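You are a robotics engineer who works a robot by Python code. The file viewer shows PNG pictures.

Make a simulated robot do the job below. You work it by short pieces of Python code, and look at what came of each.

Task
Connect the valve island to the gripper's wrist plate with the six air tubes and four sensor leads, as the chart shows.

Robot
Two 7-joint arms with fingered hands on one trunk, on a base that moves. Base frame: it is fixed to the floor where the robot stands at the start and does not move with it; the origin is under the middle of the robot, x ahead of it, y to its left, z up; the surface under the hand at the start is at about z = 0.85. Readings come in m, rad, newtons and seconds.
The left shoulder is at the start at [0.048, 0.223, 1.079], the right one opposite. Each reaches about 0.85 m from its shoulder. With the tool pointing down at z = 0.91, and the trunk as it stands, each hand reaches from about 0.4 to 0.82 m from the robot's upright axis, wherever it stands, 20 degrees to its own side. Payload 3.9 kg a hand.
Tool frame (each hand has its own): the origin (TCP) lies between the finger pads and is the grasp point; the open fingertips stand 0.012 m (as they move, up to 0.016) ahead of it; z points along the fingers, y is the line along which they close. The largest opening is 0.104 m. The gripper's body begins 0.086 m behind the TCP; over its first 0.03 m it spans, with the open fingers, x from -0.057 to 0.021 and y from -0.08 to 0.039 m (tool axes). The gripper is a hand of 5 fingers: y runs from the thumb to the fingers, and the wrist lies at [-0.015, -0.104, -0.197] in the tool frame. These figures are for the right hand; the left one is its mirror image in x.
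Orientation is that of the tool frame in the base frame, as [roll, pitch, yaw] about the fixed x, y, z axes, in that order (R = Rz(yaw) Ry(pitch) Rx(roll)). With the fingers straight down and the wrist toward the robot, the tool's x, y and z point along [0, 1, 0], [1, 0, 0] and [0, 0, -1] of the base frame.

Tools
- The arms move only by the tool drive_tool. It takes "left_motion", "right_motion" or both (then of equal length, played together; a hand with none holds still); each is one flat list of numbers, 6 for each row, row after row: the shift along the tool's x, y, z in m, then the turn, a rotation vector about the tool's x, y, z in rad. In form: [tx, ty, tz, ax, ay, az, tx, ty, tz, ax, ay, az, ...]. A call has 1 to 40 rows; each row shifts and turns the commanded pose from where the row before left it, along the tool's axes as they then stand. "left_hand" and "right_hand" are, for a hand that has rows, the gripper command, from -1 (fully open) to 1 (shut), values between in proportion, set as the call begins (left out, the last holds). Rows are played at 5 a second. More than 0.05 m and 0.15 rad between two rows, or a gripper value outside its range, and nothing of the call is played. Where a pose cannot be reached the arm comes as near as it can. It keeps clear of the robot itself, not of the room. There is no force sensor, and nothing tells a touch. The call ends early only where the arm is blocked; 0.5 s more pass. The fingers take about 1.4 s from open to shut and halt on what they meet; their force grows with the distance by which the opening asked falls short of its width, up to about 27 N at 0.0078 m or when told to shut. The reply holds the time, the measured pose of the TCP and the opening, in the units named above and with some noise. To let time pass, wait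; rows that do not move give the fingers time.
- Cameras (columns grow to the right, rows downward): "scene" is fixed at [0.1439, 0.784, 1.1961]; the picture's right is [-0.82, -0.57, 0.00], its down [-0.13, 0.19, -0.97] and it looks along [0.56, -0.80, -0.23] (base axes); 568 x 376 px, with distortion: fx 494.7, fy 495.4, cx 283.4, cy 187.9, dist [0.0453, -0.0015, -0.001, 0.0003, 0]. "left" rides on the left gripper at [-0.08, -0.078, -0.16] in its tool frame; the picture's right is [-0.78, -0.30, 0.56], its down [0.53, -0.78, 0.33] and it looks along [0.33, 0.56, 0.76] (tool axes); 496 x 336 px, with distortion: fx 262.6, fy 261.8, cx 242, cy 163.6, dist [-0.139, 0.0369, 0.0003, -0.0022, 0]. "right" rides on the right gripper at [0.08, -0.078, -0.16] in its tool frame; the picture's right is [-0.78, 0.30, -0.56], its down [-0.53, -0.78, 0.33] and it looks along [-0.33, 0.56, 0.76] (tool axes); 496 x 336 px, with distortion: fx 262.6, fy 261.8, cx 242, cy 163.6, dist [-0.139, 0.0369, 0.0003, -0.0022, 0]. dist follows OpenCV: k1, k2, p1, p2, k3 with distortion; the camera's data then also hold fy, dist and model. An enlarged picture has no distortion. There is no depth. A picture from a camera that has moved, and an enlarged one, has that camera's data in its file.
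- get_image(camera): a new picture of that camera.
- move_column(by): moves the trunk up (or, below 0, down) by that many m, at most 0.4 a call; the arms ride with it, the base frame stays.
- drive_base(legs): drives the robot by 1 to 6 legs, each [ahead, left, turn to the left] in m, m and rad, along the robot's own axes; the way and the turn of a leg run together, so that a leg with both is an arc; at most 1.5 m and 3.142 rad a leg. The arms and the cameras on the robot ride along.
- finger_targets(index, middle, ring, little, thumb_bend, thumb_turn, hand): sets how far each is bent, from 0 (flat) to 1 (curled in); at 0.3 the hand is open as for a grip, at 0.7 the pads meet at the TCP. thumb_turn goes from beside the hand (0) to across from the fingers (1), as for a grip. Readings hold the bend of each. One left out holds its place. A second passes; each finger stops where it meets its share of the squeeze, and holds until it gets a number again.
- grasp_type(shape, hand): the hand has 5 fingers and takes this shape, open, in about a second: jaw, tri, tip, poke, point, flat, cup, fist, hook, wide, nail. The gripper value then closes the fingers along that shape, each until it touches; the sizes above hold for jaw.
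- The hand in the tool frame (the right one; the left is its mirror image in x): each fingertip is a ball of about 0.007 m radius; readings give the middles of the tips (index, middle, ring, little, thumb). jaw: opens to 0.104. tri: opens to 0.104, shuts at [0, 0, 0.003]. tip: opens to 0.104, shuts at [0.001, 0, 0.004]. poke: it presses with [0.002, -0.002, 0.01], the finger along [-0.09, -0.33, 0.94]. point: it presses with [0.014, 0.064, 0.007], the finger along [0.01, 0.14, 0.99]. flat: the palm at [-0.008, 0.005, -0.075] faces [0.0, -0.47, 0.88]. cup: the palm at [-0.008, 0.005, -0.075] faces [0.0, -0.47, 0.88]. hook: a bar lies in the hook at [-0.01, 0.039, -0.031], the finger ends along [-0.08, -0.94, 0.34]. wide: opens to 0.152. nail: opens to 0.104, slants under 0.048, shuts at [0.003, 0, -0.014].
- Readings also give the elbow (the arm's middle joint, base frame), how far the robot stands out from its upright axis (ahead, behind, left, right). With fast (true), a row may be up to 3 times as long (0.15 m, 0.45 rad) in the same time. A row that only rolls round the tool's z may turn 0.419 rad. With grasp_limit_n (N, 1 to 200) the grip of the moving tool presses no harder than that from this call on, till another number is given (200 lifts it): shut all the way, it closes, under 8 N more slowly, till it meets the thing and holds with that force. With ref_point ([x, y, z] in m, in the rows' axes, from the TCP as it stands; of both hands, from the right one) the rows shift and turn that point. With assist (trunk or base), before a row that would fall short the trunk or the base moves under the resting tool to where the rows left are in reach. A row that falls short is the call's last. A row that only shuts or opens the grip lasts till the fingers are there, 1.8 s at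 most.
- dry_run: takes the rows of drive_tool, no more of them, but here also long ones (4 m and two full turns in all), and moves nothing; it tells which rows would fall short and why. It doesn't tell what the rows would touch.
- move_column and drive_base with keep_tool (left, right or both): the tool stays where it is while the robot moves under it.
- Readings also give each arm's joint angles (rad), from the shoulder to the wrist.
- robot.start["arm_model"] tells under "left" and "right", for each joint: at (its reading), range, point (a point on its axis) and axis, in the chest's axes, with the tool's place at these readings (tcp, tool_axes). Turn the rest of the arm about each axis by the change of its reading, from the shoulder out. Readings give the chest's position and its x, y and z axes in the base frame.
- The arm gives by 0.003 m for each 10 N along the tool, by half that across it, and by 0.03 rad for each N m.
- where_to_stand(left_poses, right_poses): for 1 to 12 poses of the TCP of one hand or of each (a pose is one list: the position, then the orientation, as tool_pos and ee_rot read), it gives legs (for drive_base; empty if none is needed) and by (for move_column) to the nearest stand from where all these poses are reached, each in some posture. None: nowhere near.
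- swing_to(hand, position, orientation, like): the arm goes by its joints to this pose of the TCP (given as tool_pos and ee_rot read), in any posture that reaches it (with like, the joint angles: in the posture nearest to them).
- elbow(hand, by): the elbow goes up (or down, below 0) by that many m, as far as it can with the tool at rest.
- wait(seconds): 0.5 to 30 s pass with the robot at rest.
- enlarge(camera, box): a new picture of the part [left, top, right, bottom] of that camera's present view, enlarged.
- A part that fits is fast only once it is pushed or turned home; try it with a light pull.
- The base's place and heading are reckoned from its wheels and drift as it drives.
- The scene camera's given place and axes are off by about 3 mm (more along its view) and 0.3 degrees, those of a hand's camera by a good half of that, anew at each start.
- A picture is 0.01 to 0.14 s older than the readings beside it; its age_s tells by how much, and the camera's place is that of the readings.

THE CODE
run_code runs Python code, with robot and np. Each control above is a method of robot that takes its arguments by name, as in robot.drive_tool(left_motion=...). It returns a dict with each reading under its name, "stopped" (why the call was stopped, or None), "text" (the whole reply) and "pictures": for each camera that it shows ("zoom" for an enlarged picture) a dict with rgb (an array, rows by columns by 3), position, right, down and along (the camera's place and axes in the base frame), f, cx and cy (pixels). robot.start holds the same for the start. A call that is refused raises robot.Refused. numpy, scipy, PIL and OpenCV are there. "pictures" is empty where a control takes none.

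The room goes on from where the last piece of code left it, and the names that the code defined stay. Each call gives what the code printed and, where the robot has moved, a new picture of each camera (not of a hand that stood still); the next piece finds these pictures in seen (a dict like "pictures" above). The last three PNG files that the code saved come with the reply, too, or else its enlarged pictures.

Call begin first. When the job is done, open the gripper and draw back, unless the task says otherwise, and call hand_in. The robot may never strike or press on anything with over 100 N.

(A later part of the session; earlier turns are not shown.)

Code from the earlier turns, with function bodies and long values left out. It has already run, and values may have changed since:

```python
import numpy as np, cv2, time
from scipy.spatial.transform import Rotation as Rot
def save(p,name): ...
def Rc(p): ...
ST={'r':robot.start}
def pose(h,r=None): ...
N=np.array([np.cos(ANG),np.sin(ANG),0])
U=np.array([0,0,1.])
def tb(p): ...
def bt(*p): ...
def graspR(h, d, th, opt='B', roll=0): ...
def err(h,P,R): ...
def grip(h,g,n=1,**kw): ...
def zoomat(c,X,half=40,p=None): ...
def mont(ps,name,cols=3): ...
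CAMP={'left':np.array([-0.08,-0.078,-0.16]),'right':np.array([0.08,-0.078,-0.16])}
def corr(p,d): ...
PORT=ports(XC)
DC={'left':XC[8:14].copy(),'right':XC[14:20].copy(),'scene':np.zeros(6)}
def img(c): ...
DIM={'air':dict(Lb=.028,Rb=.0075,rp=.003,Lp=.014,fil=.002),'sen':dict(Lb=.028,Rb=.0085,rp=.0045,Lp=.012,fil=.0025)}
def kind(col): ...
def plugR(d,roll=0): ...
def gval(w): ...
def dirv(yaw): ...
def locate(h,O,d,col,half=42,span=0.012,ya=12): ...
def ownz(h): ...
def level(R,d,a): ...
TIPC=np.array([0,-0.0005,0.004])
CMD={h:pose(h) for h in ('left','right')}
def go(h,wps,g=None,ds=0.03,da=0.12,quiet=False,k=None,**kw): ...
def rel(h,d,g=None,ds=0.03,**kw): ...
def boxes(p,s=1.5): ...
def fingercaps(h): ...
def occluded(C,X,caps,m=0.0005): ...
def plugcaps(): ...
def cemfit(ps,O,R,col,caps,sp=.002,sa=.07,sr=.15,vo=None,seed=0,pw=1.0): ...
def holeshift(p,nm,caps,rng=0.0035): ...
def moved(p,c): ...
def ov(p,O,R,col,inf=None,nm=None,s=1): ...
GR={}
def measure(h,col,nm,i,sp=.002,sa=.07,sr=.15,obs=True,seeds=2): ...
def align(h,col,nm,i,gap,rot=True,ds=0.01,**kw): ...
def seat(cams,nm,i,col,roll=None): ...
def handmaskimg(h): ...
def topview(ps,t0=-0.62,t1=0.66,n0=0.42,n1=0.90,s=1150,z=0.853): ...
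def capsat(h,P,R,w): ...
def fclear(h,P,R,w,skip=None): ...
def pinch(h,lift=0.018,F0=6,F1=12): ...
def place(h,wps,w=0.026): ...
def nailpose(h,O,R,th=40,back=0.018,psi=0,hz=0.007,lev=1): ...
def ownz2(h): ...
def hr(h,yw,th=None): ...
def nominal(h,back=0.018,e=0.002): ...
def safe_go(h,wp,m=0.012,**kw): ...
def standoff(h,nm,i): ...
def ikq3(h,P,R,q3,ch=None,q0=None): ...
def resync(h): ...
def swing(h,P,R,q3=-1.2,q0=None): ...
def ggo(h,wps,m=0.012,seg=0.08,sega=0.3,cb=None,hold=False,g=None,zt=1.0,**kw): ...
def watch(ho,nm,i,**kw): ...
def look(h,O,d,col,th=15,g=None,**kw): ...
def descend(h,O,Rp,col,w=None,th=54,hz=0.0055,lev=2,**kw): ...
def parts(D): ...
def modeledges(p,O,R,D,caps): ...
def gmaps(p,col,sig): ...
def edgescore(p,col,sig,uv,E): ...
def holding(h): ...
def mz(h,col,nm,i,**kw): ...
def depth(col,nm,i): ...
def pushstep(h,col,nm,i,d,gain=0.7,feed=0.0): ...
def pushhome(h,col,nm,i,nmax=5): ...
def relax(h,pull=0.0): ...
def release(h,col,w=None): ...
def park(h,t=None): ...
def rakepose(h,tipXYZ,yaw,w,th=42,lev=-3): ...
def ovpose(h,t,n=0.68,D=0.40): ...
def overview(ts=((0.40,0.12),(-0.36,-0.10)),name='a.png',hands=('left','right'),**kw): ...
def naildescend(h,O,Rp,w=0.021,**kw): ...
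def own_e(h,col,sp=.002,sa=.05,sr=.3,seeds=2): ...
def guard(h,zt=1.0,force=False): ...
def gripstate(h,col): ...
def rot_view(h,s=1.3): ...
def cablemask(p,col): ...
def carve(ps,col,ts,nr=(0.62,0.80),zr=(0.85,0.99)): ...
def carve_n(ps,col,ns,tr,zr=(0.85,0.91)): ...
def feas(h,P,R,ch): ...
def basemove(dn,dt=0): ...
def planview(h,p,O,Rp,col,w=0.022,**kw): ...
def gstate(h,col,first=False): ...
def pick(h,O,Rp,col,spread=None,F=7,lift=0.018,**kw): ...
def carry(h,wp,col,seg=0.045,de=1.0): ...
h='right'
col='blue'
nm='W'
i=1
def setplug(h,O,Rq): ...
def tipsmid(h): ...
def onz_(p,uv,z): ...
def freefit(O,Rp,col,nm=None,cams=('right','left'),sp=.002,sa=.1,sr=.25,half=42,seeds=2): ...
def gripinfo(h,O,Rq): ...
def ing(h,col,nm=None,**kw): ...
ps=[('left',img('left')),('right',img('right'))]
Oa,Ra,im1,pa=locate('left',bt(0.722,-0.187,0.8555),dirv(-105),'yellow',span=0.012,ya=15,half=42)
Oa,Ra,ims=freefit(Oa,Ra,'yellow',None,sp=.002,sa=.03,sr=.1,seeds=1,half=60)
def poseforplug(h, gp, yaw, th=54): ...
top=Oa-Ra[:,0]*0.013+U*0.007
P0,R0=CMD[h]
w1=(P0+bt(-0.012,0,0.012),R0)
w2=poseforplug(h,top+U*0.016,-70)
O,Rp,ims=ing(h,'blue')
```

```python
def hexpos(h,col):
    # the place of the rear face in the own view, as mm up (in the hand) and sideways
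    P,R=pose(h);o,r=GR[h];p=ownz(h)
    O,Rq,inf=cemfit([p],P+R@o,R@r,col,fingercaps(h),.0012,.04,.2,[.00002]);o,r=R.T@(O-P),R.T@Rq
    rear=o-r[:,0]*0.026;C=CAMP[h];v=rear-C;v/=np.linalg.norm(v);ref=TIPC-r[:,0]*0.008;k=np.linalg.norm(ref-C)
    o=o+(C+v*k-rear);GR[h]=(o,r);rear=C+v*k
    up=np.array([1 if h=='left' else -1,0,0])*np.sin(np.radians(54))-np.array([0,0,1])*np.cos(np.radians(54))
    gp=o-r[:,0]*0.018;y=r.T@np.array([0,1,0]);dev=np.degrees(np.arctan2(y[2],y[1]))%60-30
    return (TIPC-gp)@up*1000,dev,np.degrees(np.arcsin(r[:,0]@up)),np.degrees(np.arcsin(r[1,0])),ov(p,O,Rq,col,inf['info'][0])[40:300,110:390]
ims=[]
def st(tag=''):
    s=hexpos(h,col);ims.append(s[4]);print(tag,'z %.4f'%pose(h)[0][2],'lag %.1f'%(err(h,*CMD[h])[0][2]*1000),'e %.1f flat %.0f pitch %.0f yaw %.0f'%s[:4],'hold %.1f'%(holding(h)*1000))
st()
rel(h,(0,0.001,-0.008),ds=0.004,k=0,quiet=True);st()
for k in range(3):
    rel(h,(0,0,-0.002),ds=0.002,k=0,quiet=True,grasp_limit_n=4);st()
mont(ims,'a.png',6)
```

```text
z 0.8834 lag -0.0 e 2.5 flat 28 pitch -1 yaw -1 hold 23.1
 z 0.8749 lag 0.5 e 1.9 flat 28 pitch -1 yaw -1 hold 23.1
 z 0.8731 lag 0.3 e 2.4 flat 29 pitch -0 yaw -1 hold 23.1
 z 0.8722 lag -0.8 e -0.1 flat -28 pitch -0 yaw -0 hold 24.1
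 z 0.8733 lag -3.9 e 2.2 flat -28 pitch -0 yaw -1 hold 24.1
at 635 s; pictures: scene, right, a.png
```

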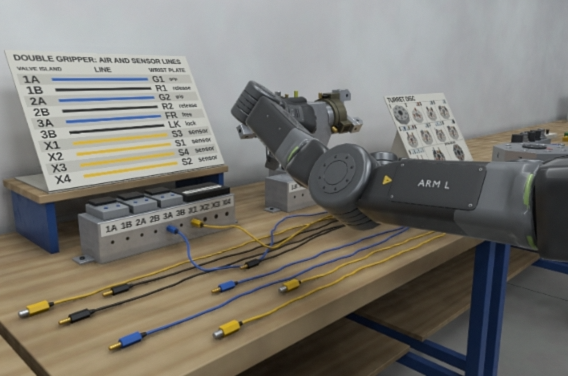

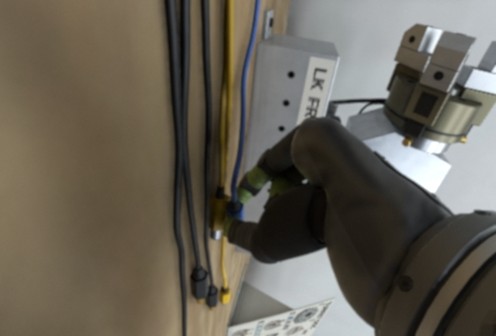

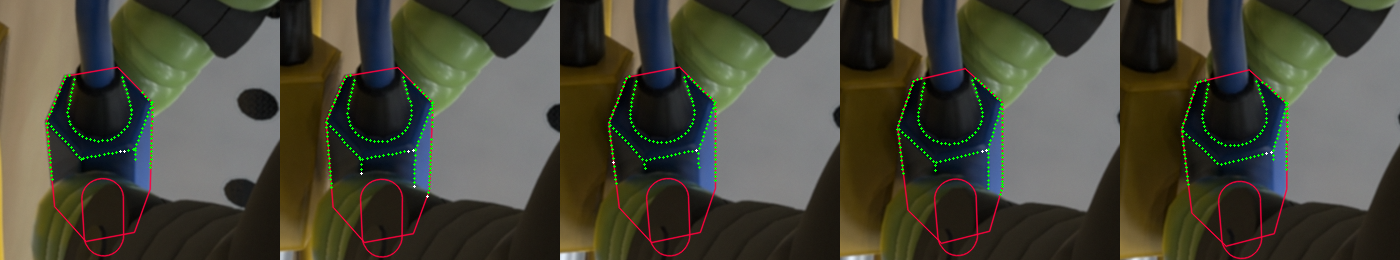

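```python
def ownzr(h):
    r=robot.enlarge(camera=h,box=[float(b) for b in ([203,180,287,236] if h=='left' else [197,180,281,236])])
    if h+'_tool_pos' in r: ST['r']=r
    else: print('no readings')
    return corr(r['pictures']['zoom'],DC[h])
for k in range(3):
    p=ownzr(h);P,R=pose(h);print((R.T@(p['position']-P)*1000).round(1),(R.T@Rc(p))[:,2].round(4),tb(P))
```

```text
no readings
[  83.2  -82.  -160.5] [-0.3342  0.554   0.7625] [ 0.7257 -0.1625  0.8733]
no readings
[  83.2  -82.  -160.5] [-0.3342  0.554   0.7625] [ 0.7257 -0.1625  0.8733]
no readings
[  83.2  -82.  -160.5] [-0.3342  0.554   0.7625] [ 0.7257 -0.1625  0.8733]
at 635 s; pictures: 1147_zoom.png, 1148_zoom.png, 1149_zoom.png
```

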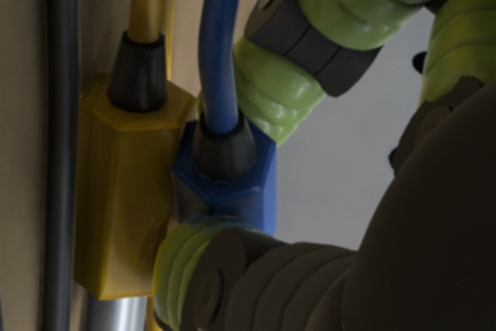

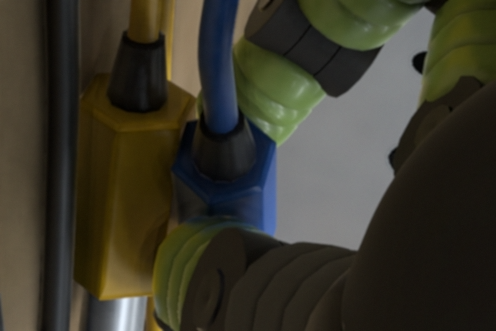

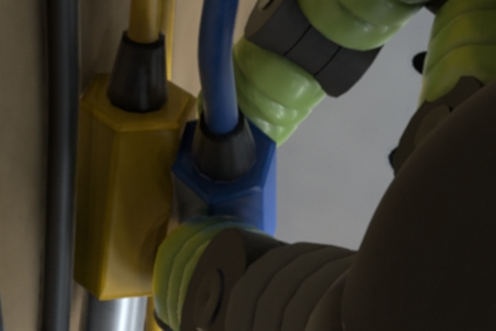

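```python
CAMRc={};CAMPc={}
for hh in ('left','right'):
    P,R=pose(hh,robot.start);p=corr(robot.start['pictures'][hh],DC[hh]);CAMRc[hh]=R.T@Rc(p);CAMPc[hh]=R.T@(np.array(p['position'])-P);print(CAMPc[hh],CAMP[hh])
def toolfrom(p,h):
    R=Rc(p)@CAMRc[h].T;return p['position']-R@CAMPc[h],R
def hexpos(h,col):
    p=ownz(h);P,R=toolfrom(p,h);o,r=GR[h]
    O,Rq,inf=cemfit([p],P+R@o,R@r,col,fingercaps(h),.0012,.04,.2,[.00002]);o,r=R.T@(O-P),R.T@Rq
    rear=o-r[:,0]*0.026;C=CAMPc[h];v=rear-C;v/=np.linalg.norm(v);ref=TIPC-r[:,0]*0.008;k=np.linalg.norm(ref-C)
    o=o+(C+v*k-rear);GR[h]=(o,r)
    up=np.array([1 if h=='left' else -1,0,0])*np.sin(np.radians(54))-np.array([0,0,1])*np.cos(np.radians(54))
    gp=o-r[:,0]*0.018;y=r.T@np.array([0,1,0]);dev=np.degrees(np.arctan2(y[2],y[1]))%60-30;ST['tz']=P[2]
    return (TIPC-gp)@up*1000,dev,np.degrees(np.arcsin(r[:,0]@up)),np.degrees(np.arcsin(r[1,0])),p['rgb'][40:300,110:390]
def st(tag=''):
    s=hexpos(h,col);ims.append(s[4]);print(tag,'z %.4f %.4f'%(pose(h)[0][2],ST['tz']),'cmd %.4f'%(CMD[h][0][2]),'e %.1f flat %.0f pitch %.0f yaw %.0f'%s[:4],'hold %.1f'%(holding(h)*1000))
ims=[];st()
grip(h,1,3,grasp_limit_n=1.5);st()
grip(h,1,3,grasp_limit_n=1);st()
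mont(ims,'a.png',6)
```

```text
[-0.0805 -0.0781 -0.1582] [-0.0791 -0.0769 -0.1585]
[ 0.0829 -0.08   -0.163 ] [ 0.0799 -0.0782 -0.1616]
 z 0.8733 0.8719 cmd 0.8694 e 1.0 flat -28 pitch 0 yaw -3 hold 24.1
 z 0.8685 0.8695 cmd 0.8694 e -3.8 flat -22 pitch -2 yaw -3 hold 22.5
 z 0.8685 0.8693 cmd 0.8694 e -4.1 flat -22 pitch -1 yaw -4 hold 22.5
at 637 s; pictures: scene, right, a.png
```

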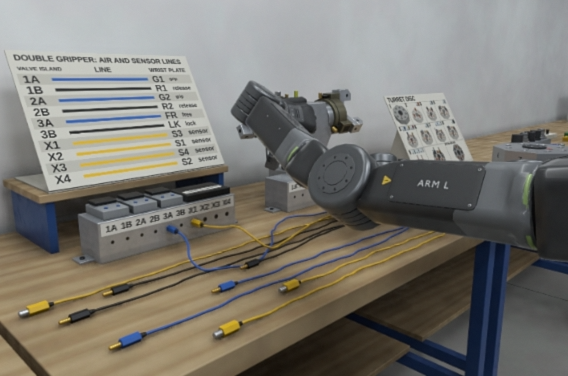

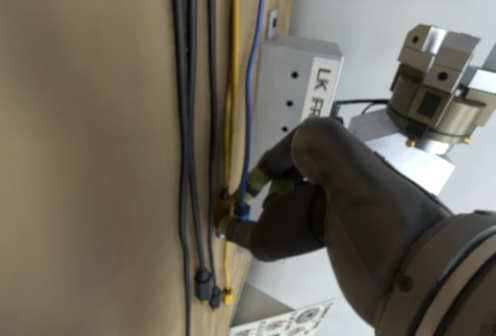

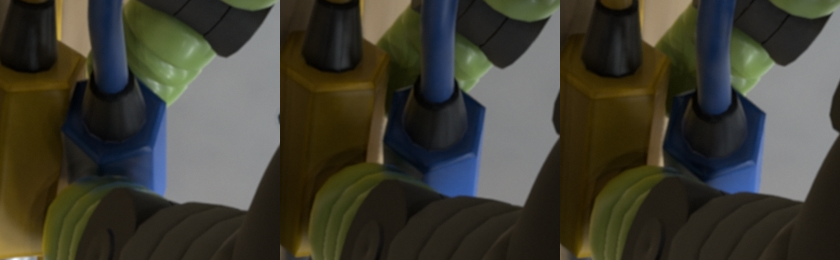

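```python
ims=[]
grip(h,gval(0.016),3,grasp_limit_n=4);st()
rel(h,(0,0,0.0028),ds=0.002,k=0,quiet=True);o,r=GR[h];GR[h]=(o-CMD[h][1].T@U*0.0028,r);st()
grip(h,1,grasp_limit_n=4);st()
mont(ims,'a.png',6)
```

```text
z 0.8683 0.8690 cmd 0.8694 e -5.4 flat -16 pitch -1 yaw -1 hold 29.8
 z 0.8719 0.8726 cmd 0.8722 e -3.0 flat -11 pitch 0 yaw -1 hold 29.8
 z 0.8723 0.8731 cmd 0.8722 e -3.3 flat -14 pitch -0 yaw -0 hold 13.5
at 643 s; pictures: scene, right, a.png
```

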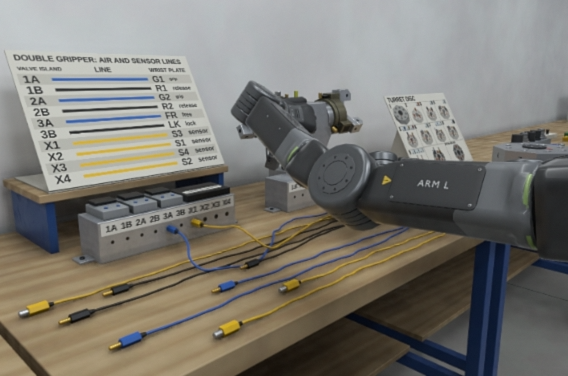

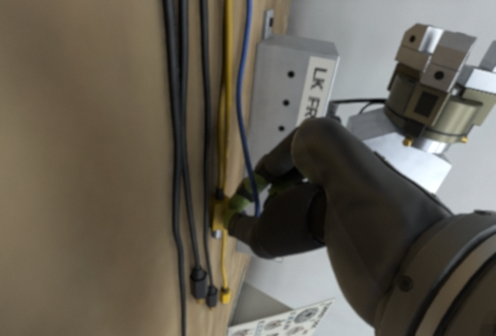

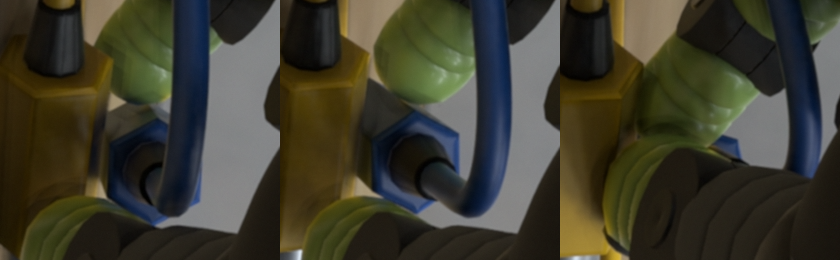

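```python
a=rot_view('left',1);za=zoomat('left',bt(0.745,-0.18,0.86),50)
grip(h,gval(0.026),4,grasp_limit_n=7);zb=ownz(h)
rel(h,(0,0,0.03),ds=0.008,quiet=True)
mont([a,za,zb,rot_view('right',1)],'a.png',4)
```

```text
at 646 s; pictures: scene, right, a.png
```

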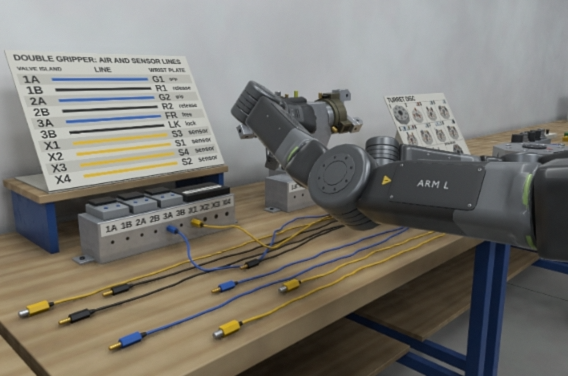

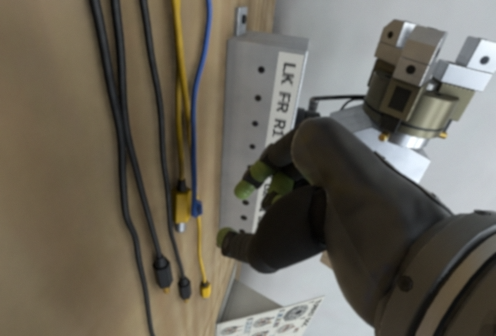

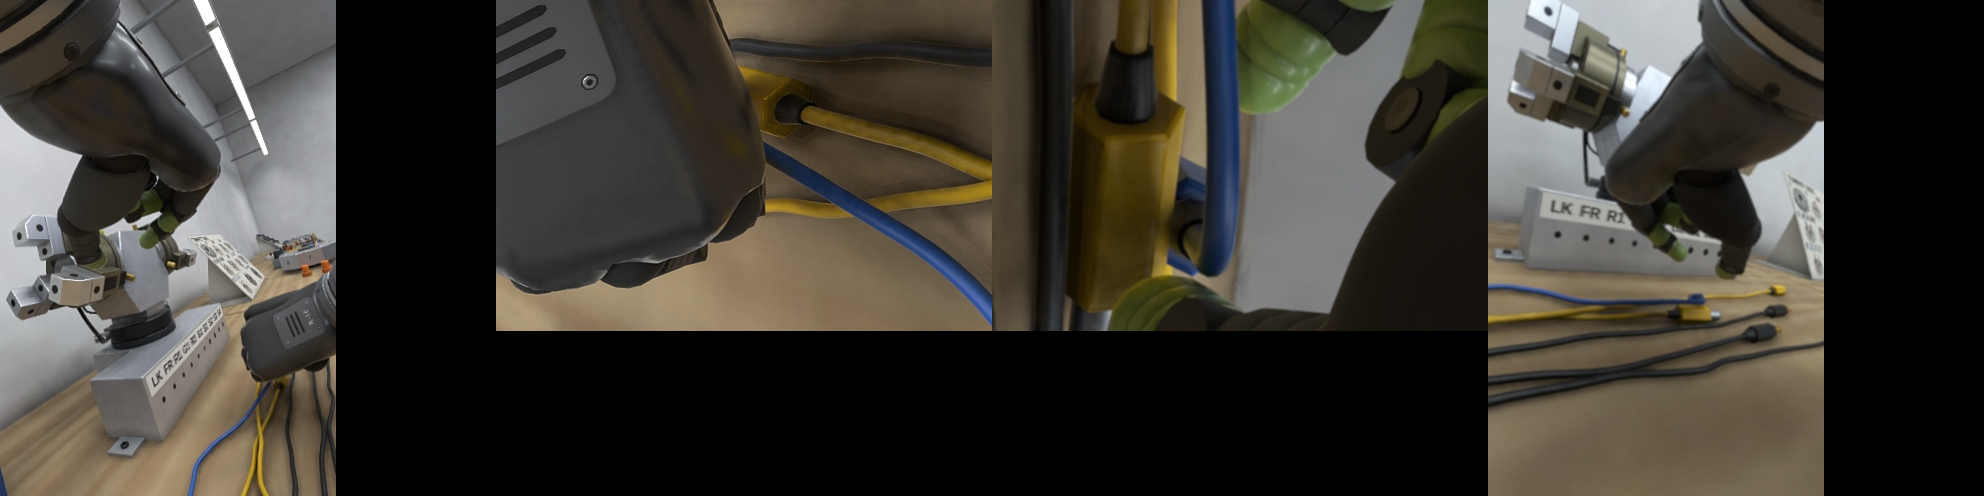

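```python
O,Rp,im,p=look(h,bt(0.775,-0.20,0.855),dirv(-35),'blue',g=gval(0.024),ya=30,span=0.016)
mont([im,zoomat('left',O,50)],'a.png');save(topview([('right',img('right'))],t0=-0.35,t1=0.0,n0=0.68,n1=0.88,s=3000,z=0.853),'b.png')
```

```text
O [ 0.7523 -0.1931  0.855 ] yaw -49.2 pitch 0.0 roll 0 [95] 75 0.1 moved 0.4
at 650 s; pictures: scene, right, a.png, b.png
```

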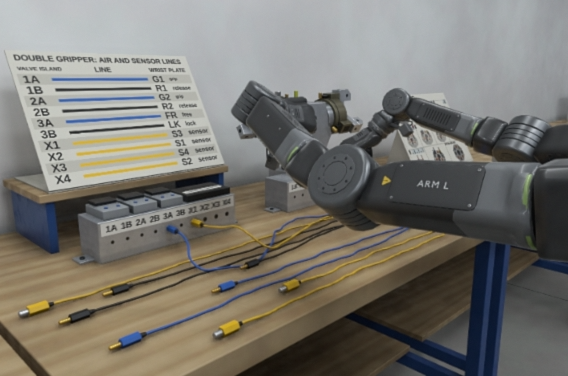

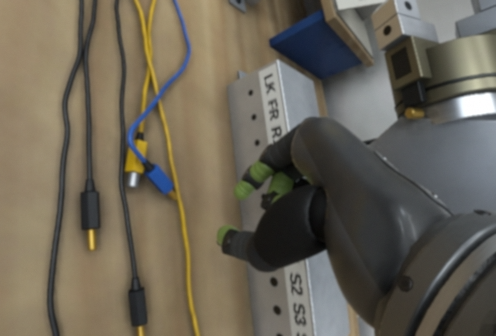

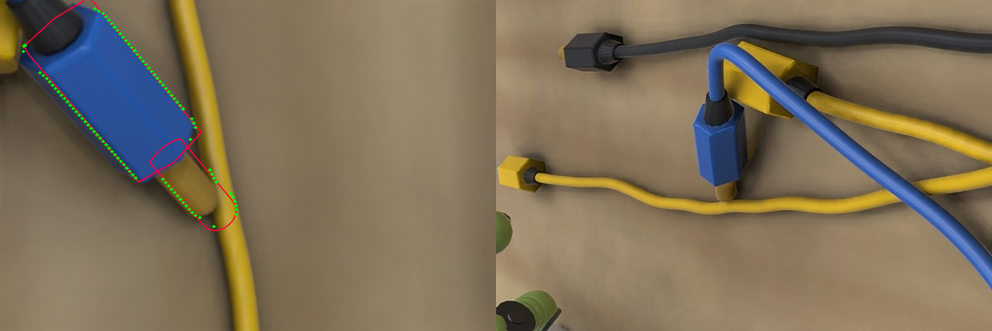

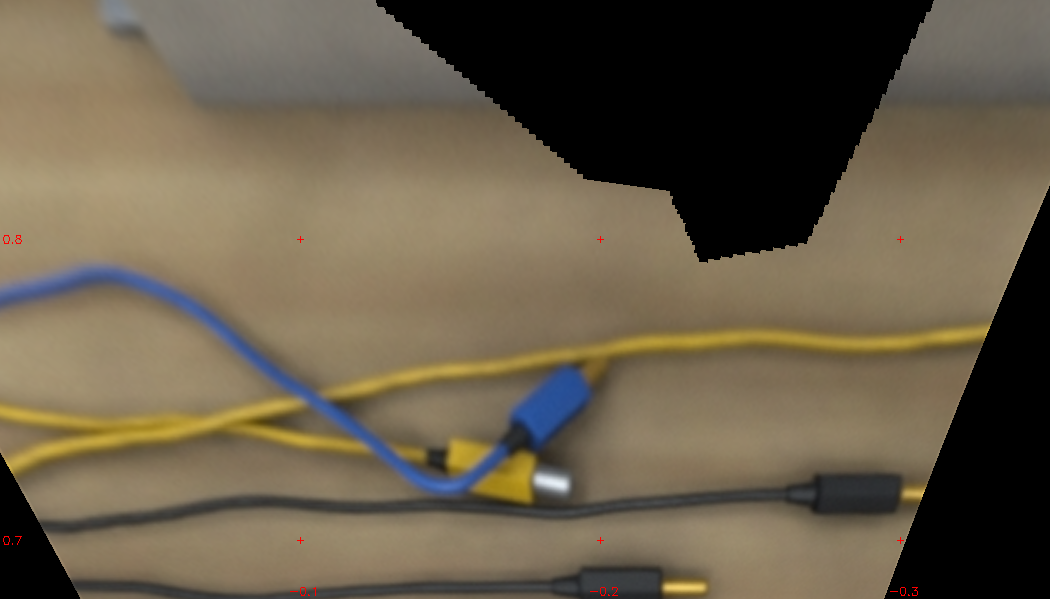

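```python
d0=dirv(-49)*np.cos(0.3)-U*np.sin(0.3)
O,Rp,ims=freefit(bt(0.752,-0.192,0.857),plugR(d0),'blue',None,sp=.003,sa=.12,sr=.3,seeds=3,half=50)
Oa,Ra,im2=freefit(Oa,Ra,'yellow',None,sp=.002,sa=.05,sr=.1,seeds=1,half=50)
mont(ims+im2,'a.png',2);print(tb(O-Rp[:,0]*0.018))
```

```text
O [ 0.75   -0.1935  0.857 ] yaw -38.6 pitch -18.4 roll -17 [245, 247] [308, 258] [-0.8 -0.9 -0.4 -0.3] [238, 238, 237]
O [ 0.7205 -0.1795  0.8565] yaw -101.6 pitch 0.1 roll 0 [196, 224] [232, 253] [-1.1 -0.5 -0.6 -0.5] [212]
[ 0.7366 -0.1828  0.8627]
at 650 s; pictures: a.png
```

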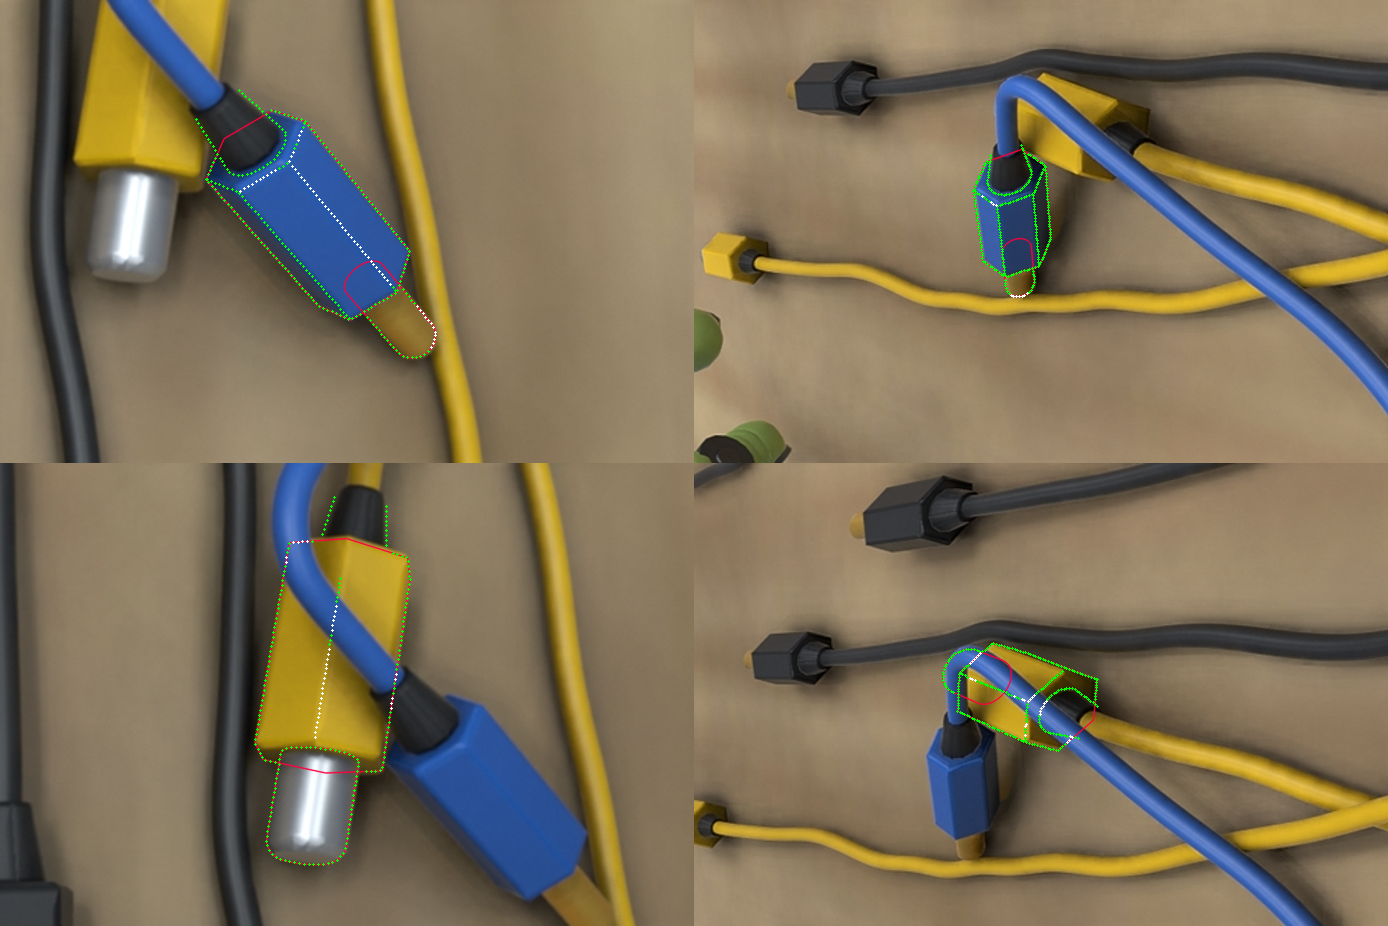

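```python
def segd(X,a,b):
    v=b-a;s=np.clip((X-a)@v/(v@v),0,1);return np.linalg.norm(X-a-np.outer(s,v),axis=1)
def airpose(h,O,Rp,back=0.018,th=54,roll=0,e=0,psi=0):
    d=Rot.from_euler('z',psi,degrees=True).as_matrix()@Rp[:,0];R=graspR(h,d,th,roll=roll);up=plugR(Rp[:,0])[:,2]
    return O-Rp[:,0]*back+up*e-R@TIPC,R
for back in (0.014,0.016,0.018):
  for th in (40,48,54):
    for roll in (0,7,13):
        P,R=airpose(h,O,Rp,back,th,roll);X,r,k=capsat(h,P,R,0.021)
        d1=(segd(X,Oa,Oa+Ra[:,0]*0.009)-0.0045-r);d2=(segd(X,Oa-Ra[:,0]*0.005,Oa-Ra[:,0]*0.021)-0.008-r);d3=X[:,2]-r-0.8495
        print(back,th,roll,(np.array([d1.min(),d2.min(),d3.min()])*1000).round(1),k[d1.argmin()],k[d2.argmin()])
```

```text
0.014 40 0 [2.4 9.4 3.2] 4 4
0.014 40 7 [1.  8.5 1.6] 4 4
0.014 40 13 [ 0.   7.6 -0.5] 4 4
0.014 48 0 [2.2 9.3 3.5] 4 4
0.014 48 7 [0.9 8.3 1.9] 4 4
0.014 48 13 [-0.5  7.5 -0.3] 4 4
0.014 54 0 [2.1 9.2 3.9] 4 4
0.014 54 7 [0.4 8.3 2.1] 4 4
0.014 54 13 [-1.   7.4  0. ] 4 4
0.016 40 0 [0.9 8.1 3.8] 4 4
0.016 40 7 [-0.5  7.1  2.3] 4 4
0.016 40 13 [-1.7  6.2  0.1] 4 4
0.016 48 0 [0.8 8.  4.2] 4 4
0.016 48 7 [-0.7  7.   2.6] 4 4
0.016 48 13 [-1.8  6.1  0.4] 4 4
0.016 54 0 [0.7 7.9 4.5] 4 4
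0.016 54 7 [-0.8  6.9  2.8] 4 4
0.016 54 13 [-2.3  6.   0.6] 4 4
0.018 40 0 [-0.3  6.9  4.4] 4 4
0.018 40 7 [-2.   5.8  2.9] 4 4
0.018 40 13 [-3.3  4.9  0.7] 4 4
0.018 48 0 [-0.5  6.8  4.8] 4 4
0.018 48 7 [-2.1  5.7  3.2] 4 4
0.018 48 13 [-3.4  4.8  1. ] 4 4
0.018 54 0 [-0.6  6.7  5.1] 4 4
0.018 54 7 [-2.2  5.7  3.4] 4 4
0.018 54 13 [-3.5  4.7  1.3] 4 4
at 650 s; pictures: none, as the robot has not moved
```

```python
P,R=airpose(h,O-U*0.0005,Rp,0.0165,54,4);P=P+plugR(Rp[:,0])[:,1]*0.001
ap=R@np.array([0,0,-1.])*0.3+U*0.8
ggo(h,[(P+ap*0.06,R),(P+ap*0.03,R)],g=gval(0.022),m=0.002);guard(h,force=True)
go(h,[(P+ap*0.012,R,0.008)],k=0);setplug(h,O,Rp);a=ownz(h)
go(h,[(P,R,0.004)],k=0);setplug(h,O,Rp)
O,Rp,ims=ing(h,'blue',sp=.002);mont([a]+ims,'a.png')
```

```text
right at [ 0.7348 -0.1799  0.878 ] err mm [ 0.3 -0.1 -0.5] deg [-0.   0.3 -0.2] w 0.02
right at [ 0.7364 -0.1815  0.8665] err mm [ 0.4  0.3 -1.5] deg [-0.1  0.2 -0. ] w 0.02
O [ 0.7501 -0.1939  0.8567] yaw -38.7 pitch -17.9 roll -17 [133, 142] [144, 154] [-0.6 -0.5 -0.4 -0.1] [122]
grip: e 0.9 mm, off-flats -12 deg, back 16.6/18.0, sep 37.2
at 654 s; pictures: scene, right
```

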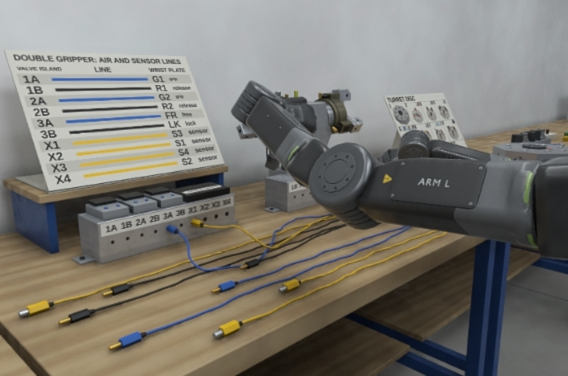

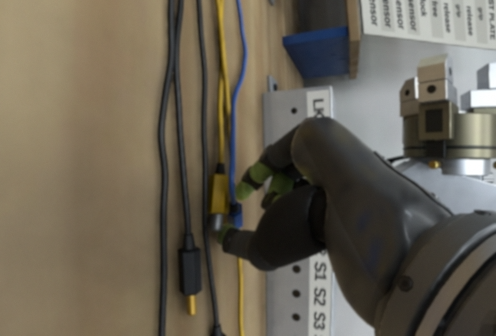

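```python
ims=[]
rel(h,(0,0,-0.0005),ds=0.002,k=0,quiet=True)
grip(h,1,grasp_limit_n=6);st()
rel(h,(0,0,0.015),ds=0.005,k=0,quiet=True);st()
grip(h,1,2,grasp_limit_n=10);st()
O,Rp,im2=ing(h,'blue',sp=.002);mont(ims,'a.png',6);mont(im2,'b.png')
```

```text
z 0.8638 0.8637 cmd 0.8645 e 0.6 flat -3 pitch 1 yaw -0 hold 22.7
 z 0.8802 0.8798 cmd 0.8795 e 1.0 flat -3 pitch 1 yaw 0 hold 22.7
 z 0.8798 0.8794 cmd 0.8795 e 0.9 flat -1 pitch 0 yaw 2 hold 22.7
O [ 0.7503 -0.1928  0.8713] yaw -38.0 pitch -17.4 roll -26 [122, 78] [123, 85] [-0.1 -0.6 -0.7 -0.5] [96]
grip: e -0.3 mm, off-flats -4 deg, back 17.9/18.2, sep 22.7
at 658 s; pictures: scene, right, a.png, b.png
```

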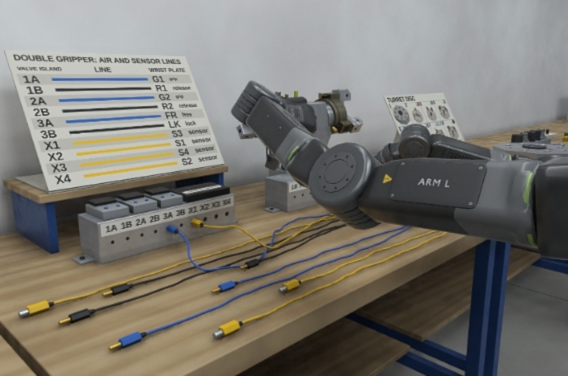

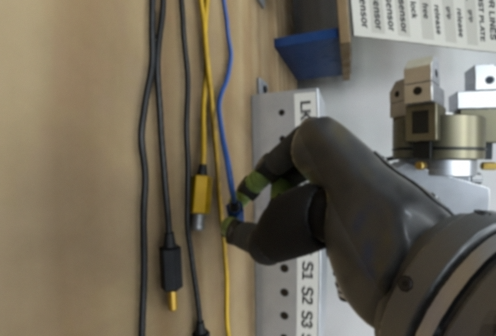

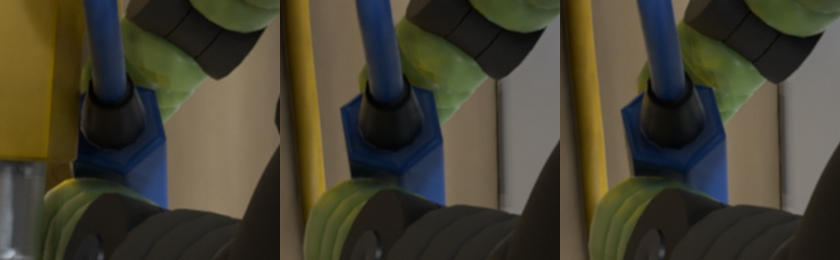

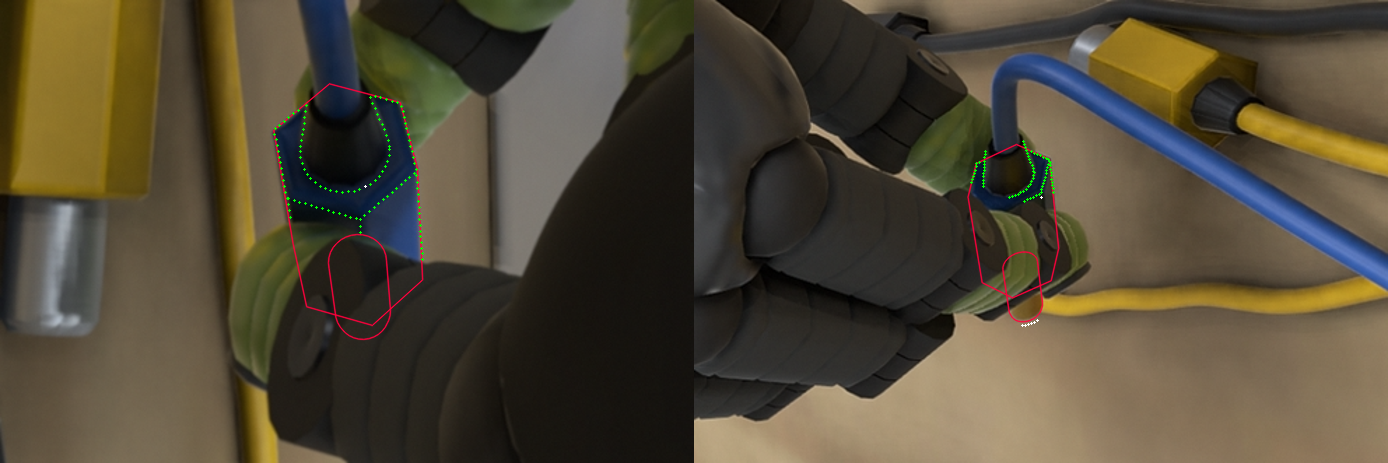

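```python
def carry(h,wp,col,seg=0.05,de=2.0):
    ims=[];s0=hexpos(h,col)
    def cb(j):
        s=hexpos(h,col);ims.append(s[4]);print(tb(CMD[h][0]).round(3),'e %.1f flat %.0f pitch %.0f yaw %.0f'%s[:4],'q6',ST['r'][h+'_joint angles'][5])
        if holding(h)<0.017: raise RuntimeError('lost')
        if de and s[0]>s0[0]+de: raise RuntimeError('grip going')
    try: ggo(h,wp,hold=True,seg=seg,sega=0.25,cb=cb,ds=0.012,da=0.06,m=0.008)
    finally: mont(ims[-7:] or [ownz(h)],'c.png',7)
carry(h,[(bt(0.745,-0.165,0.8915),hr(h,-30)),standoff(h,'W',1)],'blue')
O,Rq,ims=measure(h,col,nm,i);mont(ims,'a.png')
```

```text
[ 0.741 -0.173  0.885] e 0.9 flat -1 pitch 0 yaw 3 q6 -0.915
[ 0.745 -0.165  0.892] e 0.8 flat -0 pitch 0 yaw 4 q6 -0.833
[ 0.76  -0.149  0.892] e 1.0 flat 0 pitch -0 yaw 5 q6 -0.682
[ 0.775 -0.133  0.892] e 1.5 flat -4 pitch 0 yaw 4 q6 -0.593
[ 0.79  -0.117  0.892] e 1.6 flat -2 pitch -0 yaw 2 q6 -0.695
own holes [0.2 2.4] [0] | obs holes [-1.6 -0.1] [0, 1, 2, 3]
O [ 0.8085 -0.1185  0.8877] yaw -0.7 pitch 0.0 roll -25 tip-hole mm [-23.2  -1.2   1. ] good [122, 118] [123, 120] [-0. -0. -0. -0.] score [122, 120] spread 0.3
tips in plug [-15.7  10.3   0.7] [-16.7 -12.9   1. ] w 0.0049
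at 663 s; pictures: scene, right, c.png, a.png
```

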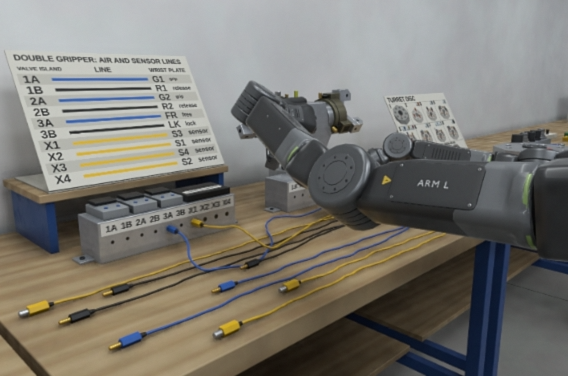

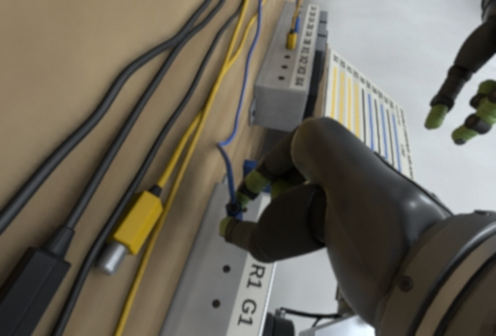

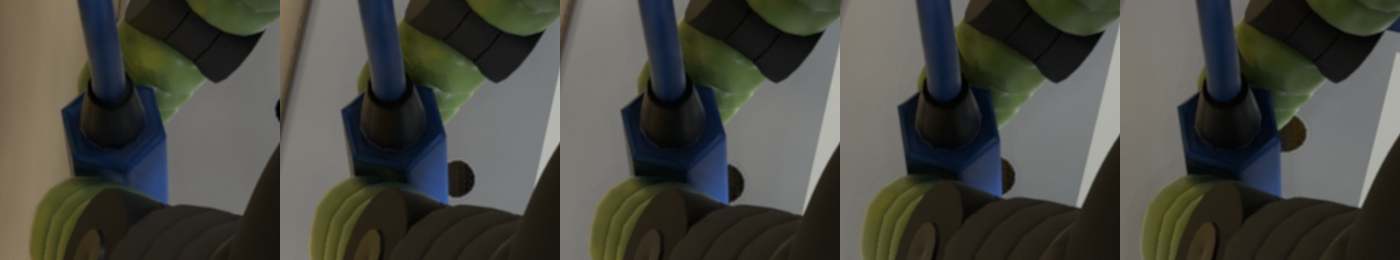

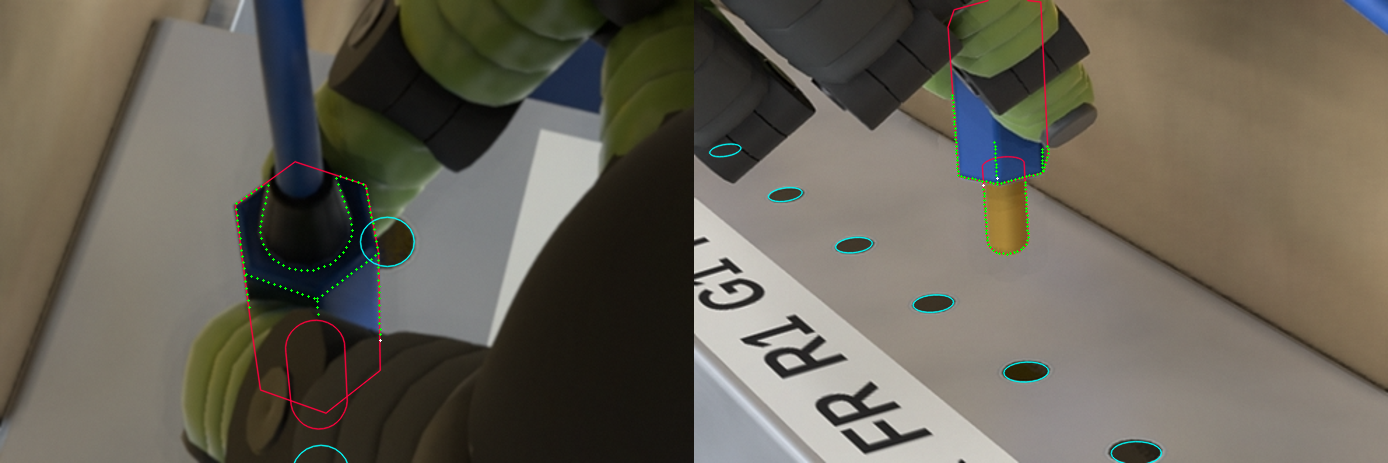

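```python
def approach(h,col,nm,i,tol=0.0005):
    align(h,col,nm,i,0.003);O,Rq,ims=mz(h,col,nm,i)
    for k in range(3):
        off=tb(O+Rq[:,0]*DIM[kind(col)]['Lp']-PORT[nm][i])
        if np.linalg.norm(off[1:])<tol and k: break
        align(h,col,nm,i,0.0015,rot=0.7 if np.linalg.norm(np.cross(Rq[:,0],N))>0.04 else 0);O,Rq,ims=mz(h,col,nm,i)
    return ims
ims=approach(h,col,nm,i)
O,Rq,_=ST['plug'];off=tb(O+Rq[:,0]*DIM[kind(col)]['Lp']-PORT[nm][i])
if np.linalg.norm(off[1:])<0.0008:
    rel(h,(0.008,0,0),ds=0.002,k=0);O,Rq,im2=mz(h,col,nm,i);print('depth',depth(col,nm,i));ims+=im2
mont(ims,'a.png',2)
```

```text
own holes [0.5 1.8] [2, 3] | obs holes [-1.8 -0.2] [0, 1, 2]
O [ 0.8285 -0.1166  0.8874] yaw 0.1 pitch 0.3 roll -24 tip-hole mm [-3.2  0.9  0.7] good [124, 104] [130, 106] [ 0.  -0.   0.  -0.1] score [113] spread 0.0
tips in plug [-15.1   9.1   0.9] [-16.3 -14.    1.2] w 0.0048
own holes [0.1 0.4] [2, 3] | obs holes [-1.8 -0.1] [0, 1, 2]
O [ 0.8302 -0.1183  0.8865] yaw 0.2 pitch 0.0 roll -25 tip-hole mm [-1.5 -0.8 -0.3] good [121, 113] [125, 114] [ 0.  -0.   0.1 -0. ] score [113] spread 0.0
tips in plug [-15.7   9.3  -0.3] [-16.8 -13.9   0.1] w 0.0048
own holes [0.2 0.3] [2, 3] | obs holes [-1.7 -0.2] [0, 1, 2]
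O [ 0.8303 -0.1168  0.8866] yaw 1.7 pitch -0.2 roll 26 tip-hole mm [-1.5  1.2 -0.2] good [123, 110] [125, 112] [ 0.1  0.   0.1 -0.1] score [111] spread 0.0
tips in plug [-15.8   8.8  -1.8] [-15.2 -12.4   0.6] w 0.005
own holes [0.  0.4] [2, 3] | obs holes [-1.8 -0.1] [0, 1, 2]
O [ 0.8305 -0.1166  0.8866] yaw 2.1 pitch -0.1 roll 25 tip-hole mm [-1.2  1.5 -0.2] good [126, 110] [126, 114] [ 0.   0.   0.1 -0.1] score [115] spread 0.0
tips in plug [-15.7   8.6  -1.9] [-15.3 -12.6   0.5] w 0.005
at 666 s; pictures: scene, right, a.png
```

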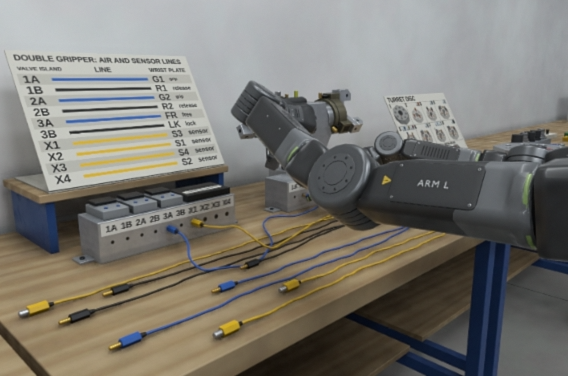

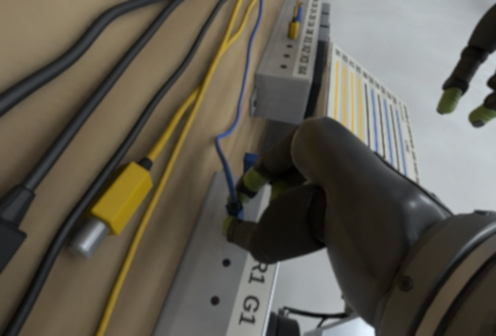

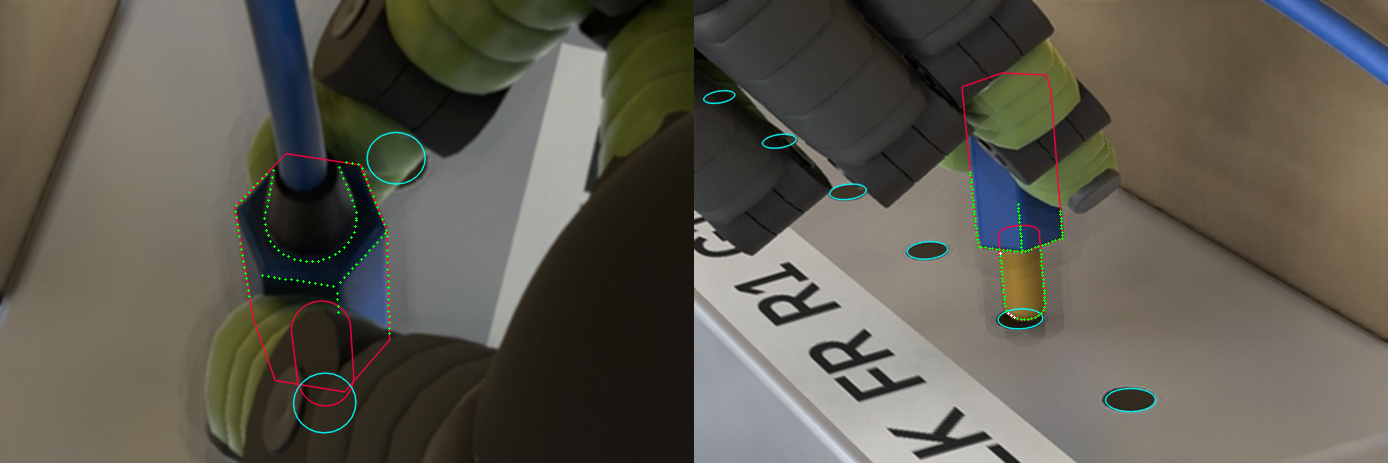

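```python
def tipoff(col,nm,i):
    O,Rq,_=ST['plug'];return tb(O+Rq[:,0]*DIM[kind(col)]['Lp']-PORT[nm][i])
print(err(h,*CMD[h]))
off=tipoff(col,nm,i);P,R=CMD[h];P1=P+bt(-0.0015-off[0],-0.5*off[1],-0.5*off[2])
go(h,[(P1-N*0.004,R),(P1,R)],ds=0.002,k=0)
O,Rq,ims=mz(h,col,nm,i);mont(ims,'a.png',2)
```

```text
(array([-0.0006,  0.0009,  0.001 ]), array([ 0.0618, -0.049 ,  0.1914]))
right at [ 0.8114 -0.1185  0.89  ] err mm [ 0.1 -0.3  0.4] deg [-0.  -0.1 -0.3] w 0.006
own holes [-0.2  1.1] [2, 3] | obs holes [ 1.  -0.4] [0, 1, 2]
O [ 0.8281 -0.1187  0.8856] yaw -4.0 pitch -0.4 roll -22 tip-hole mm [-3.7 -2.3 -1.2] good [125, 105] [130, 107] [ 0.   0.   0.  -0.1] score [103] spread 0.0
tips in plug [-14.7   8.4  -0. ] [-13.6 -13.    0.3] w 0.006
at 668 s; pictures: scene, a.png
```

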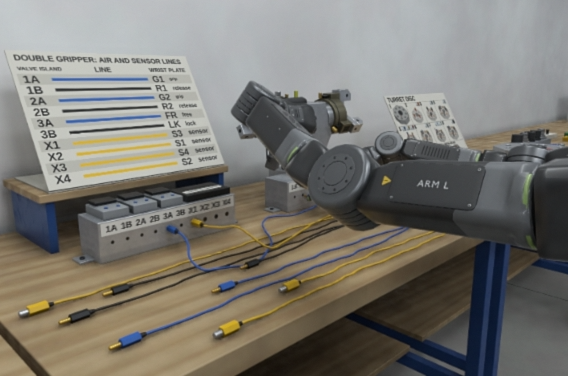

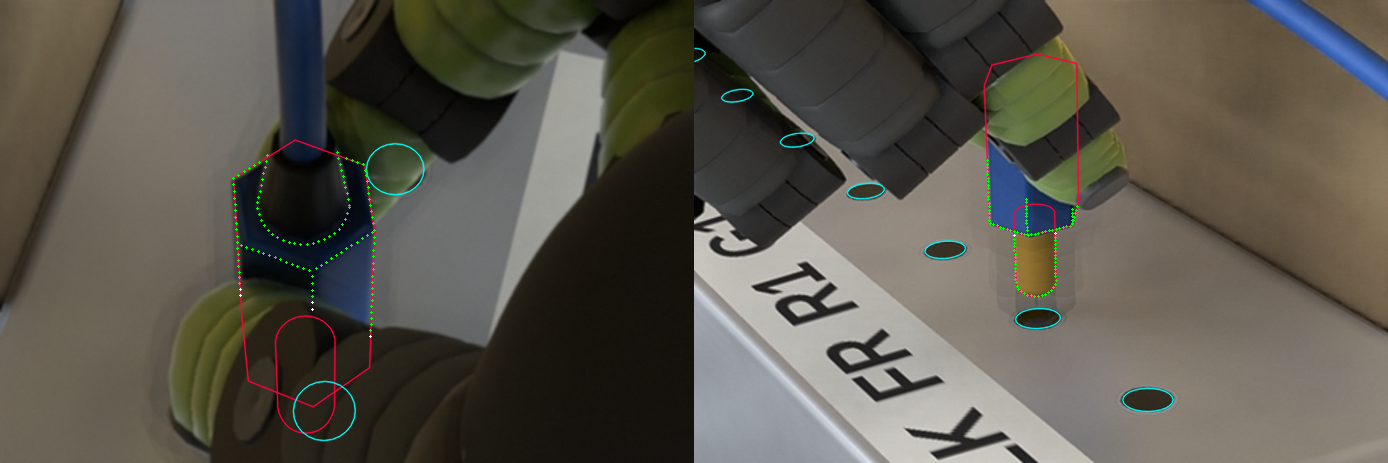

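```python
ims=[]
for k in range(4):
    r=grip(h,1,2,grasp_limit_n=7);st();print(r[h+'_bend'],np.array(r[h+'_fingertips'])[[0,4]].tolist())
mont(ims,'a.png',6)
```

```text
z 0.8915 0.8905 cmd 0.8904 e 1.9 flat -7 pitch -0 yaw -4 hold 22.3
[0.66, 1.0, 1.0, 1.0, 0.66, 1.0] [[0.0009, 0.0099, 0.0047], [0.0017, -0.0124, 0.0037]]
 z 0.8914 0.8905 cmd 0.8904 e 1.9 flat -6 pitch -0 yaw -2 hold 22.2
[0.67, 1.0, 1.0, 1.0, 0.67, 1.0] [[0.0011, 0.0098, 0.0039], [0.0017, -0.0124, 0.0037]]
 z 0.8914 0.8905 cmd 0.8904 e 1.7 flat -4 pitch -0 yaw -1 hold 21.4
[0.67, 1.0, 1.0, 1.0, 0.67, 1.0] [[0.0011, 0.0098, 0.0039], [0.0011, -0.0116, 0.0037]]
 z 0.8914 0.8905 cmd 0.8904 e 1.7 flat -4 pitch -0 yaw -1 hold 21.4
[0.67, 1.0, 1.0, 1.0, 0.67, 1.0] [[0.0011, 0.0098, 0.0039], [0.0011, -0.0116, 0.0037]]
at 670 s; pictures: scene, a.png
```

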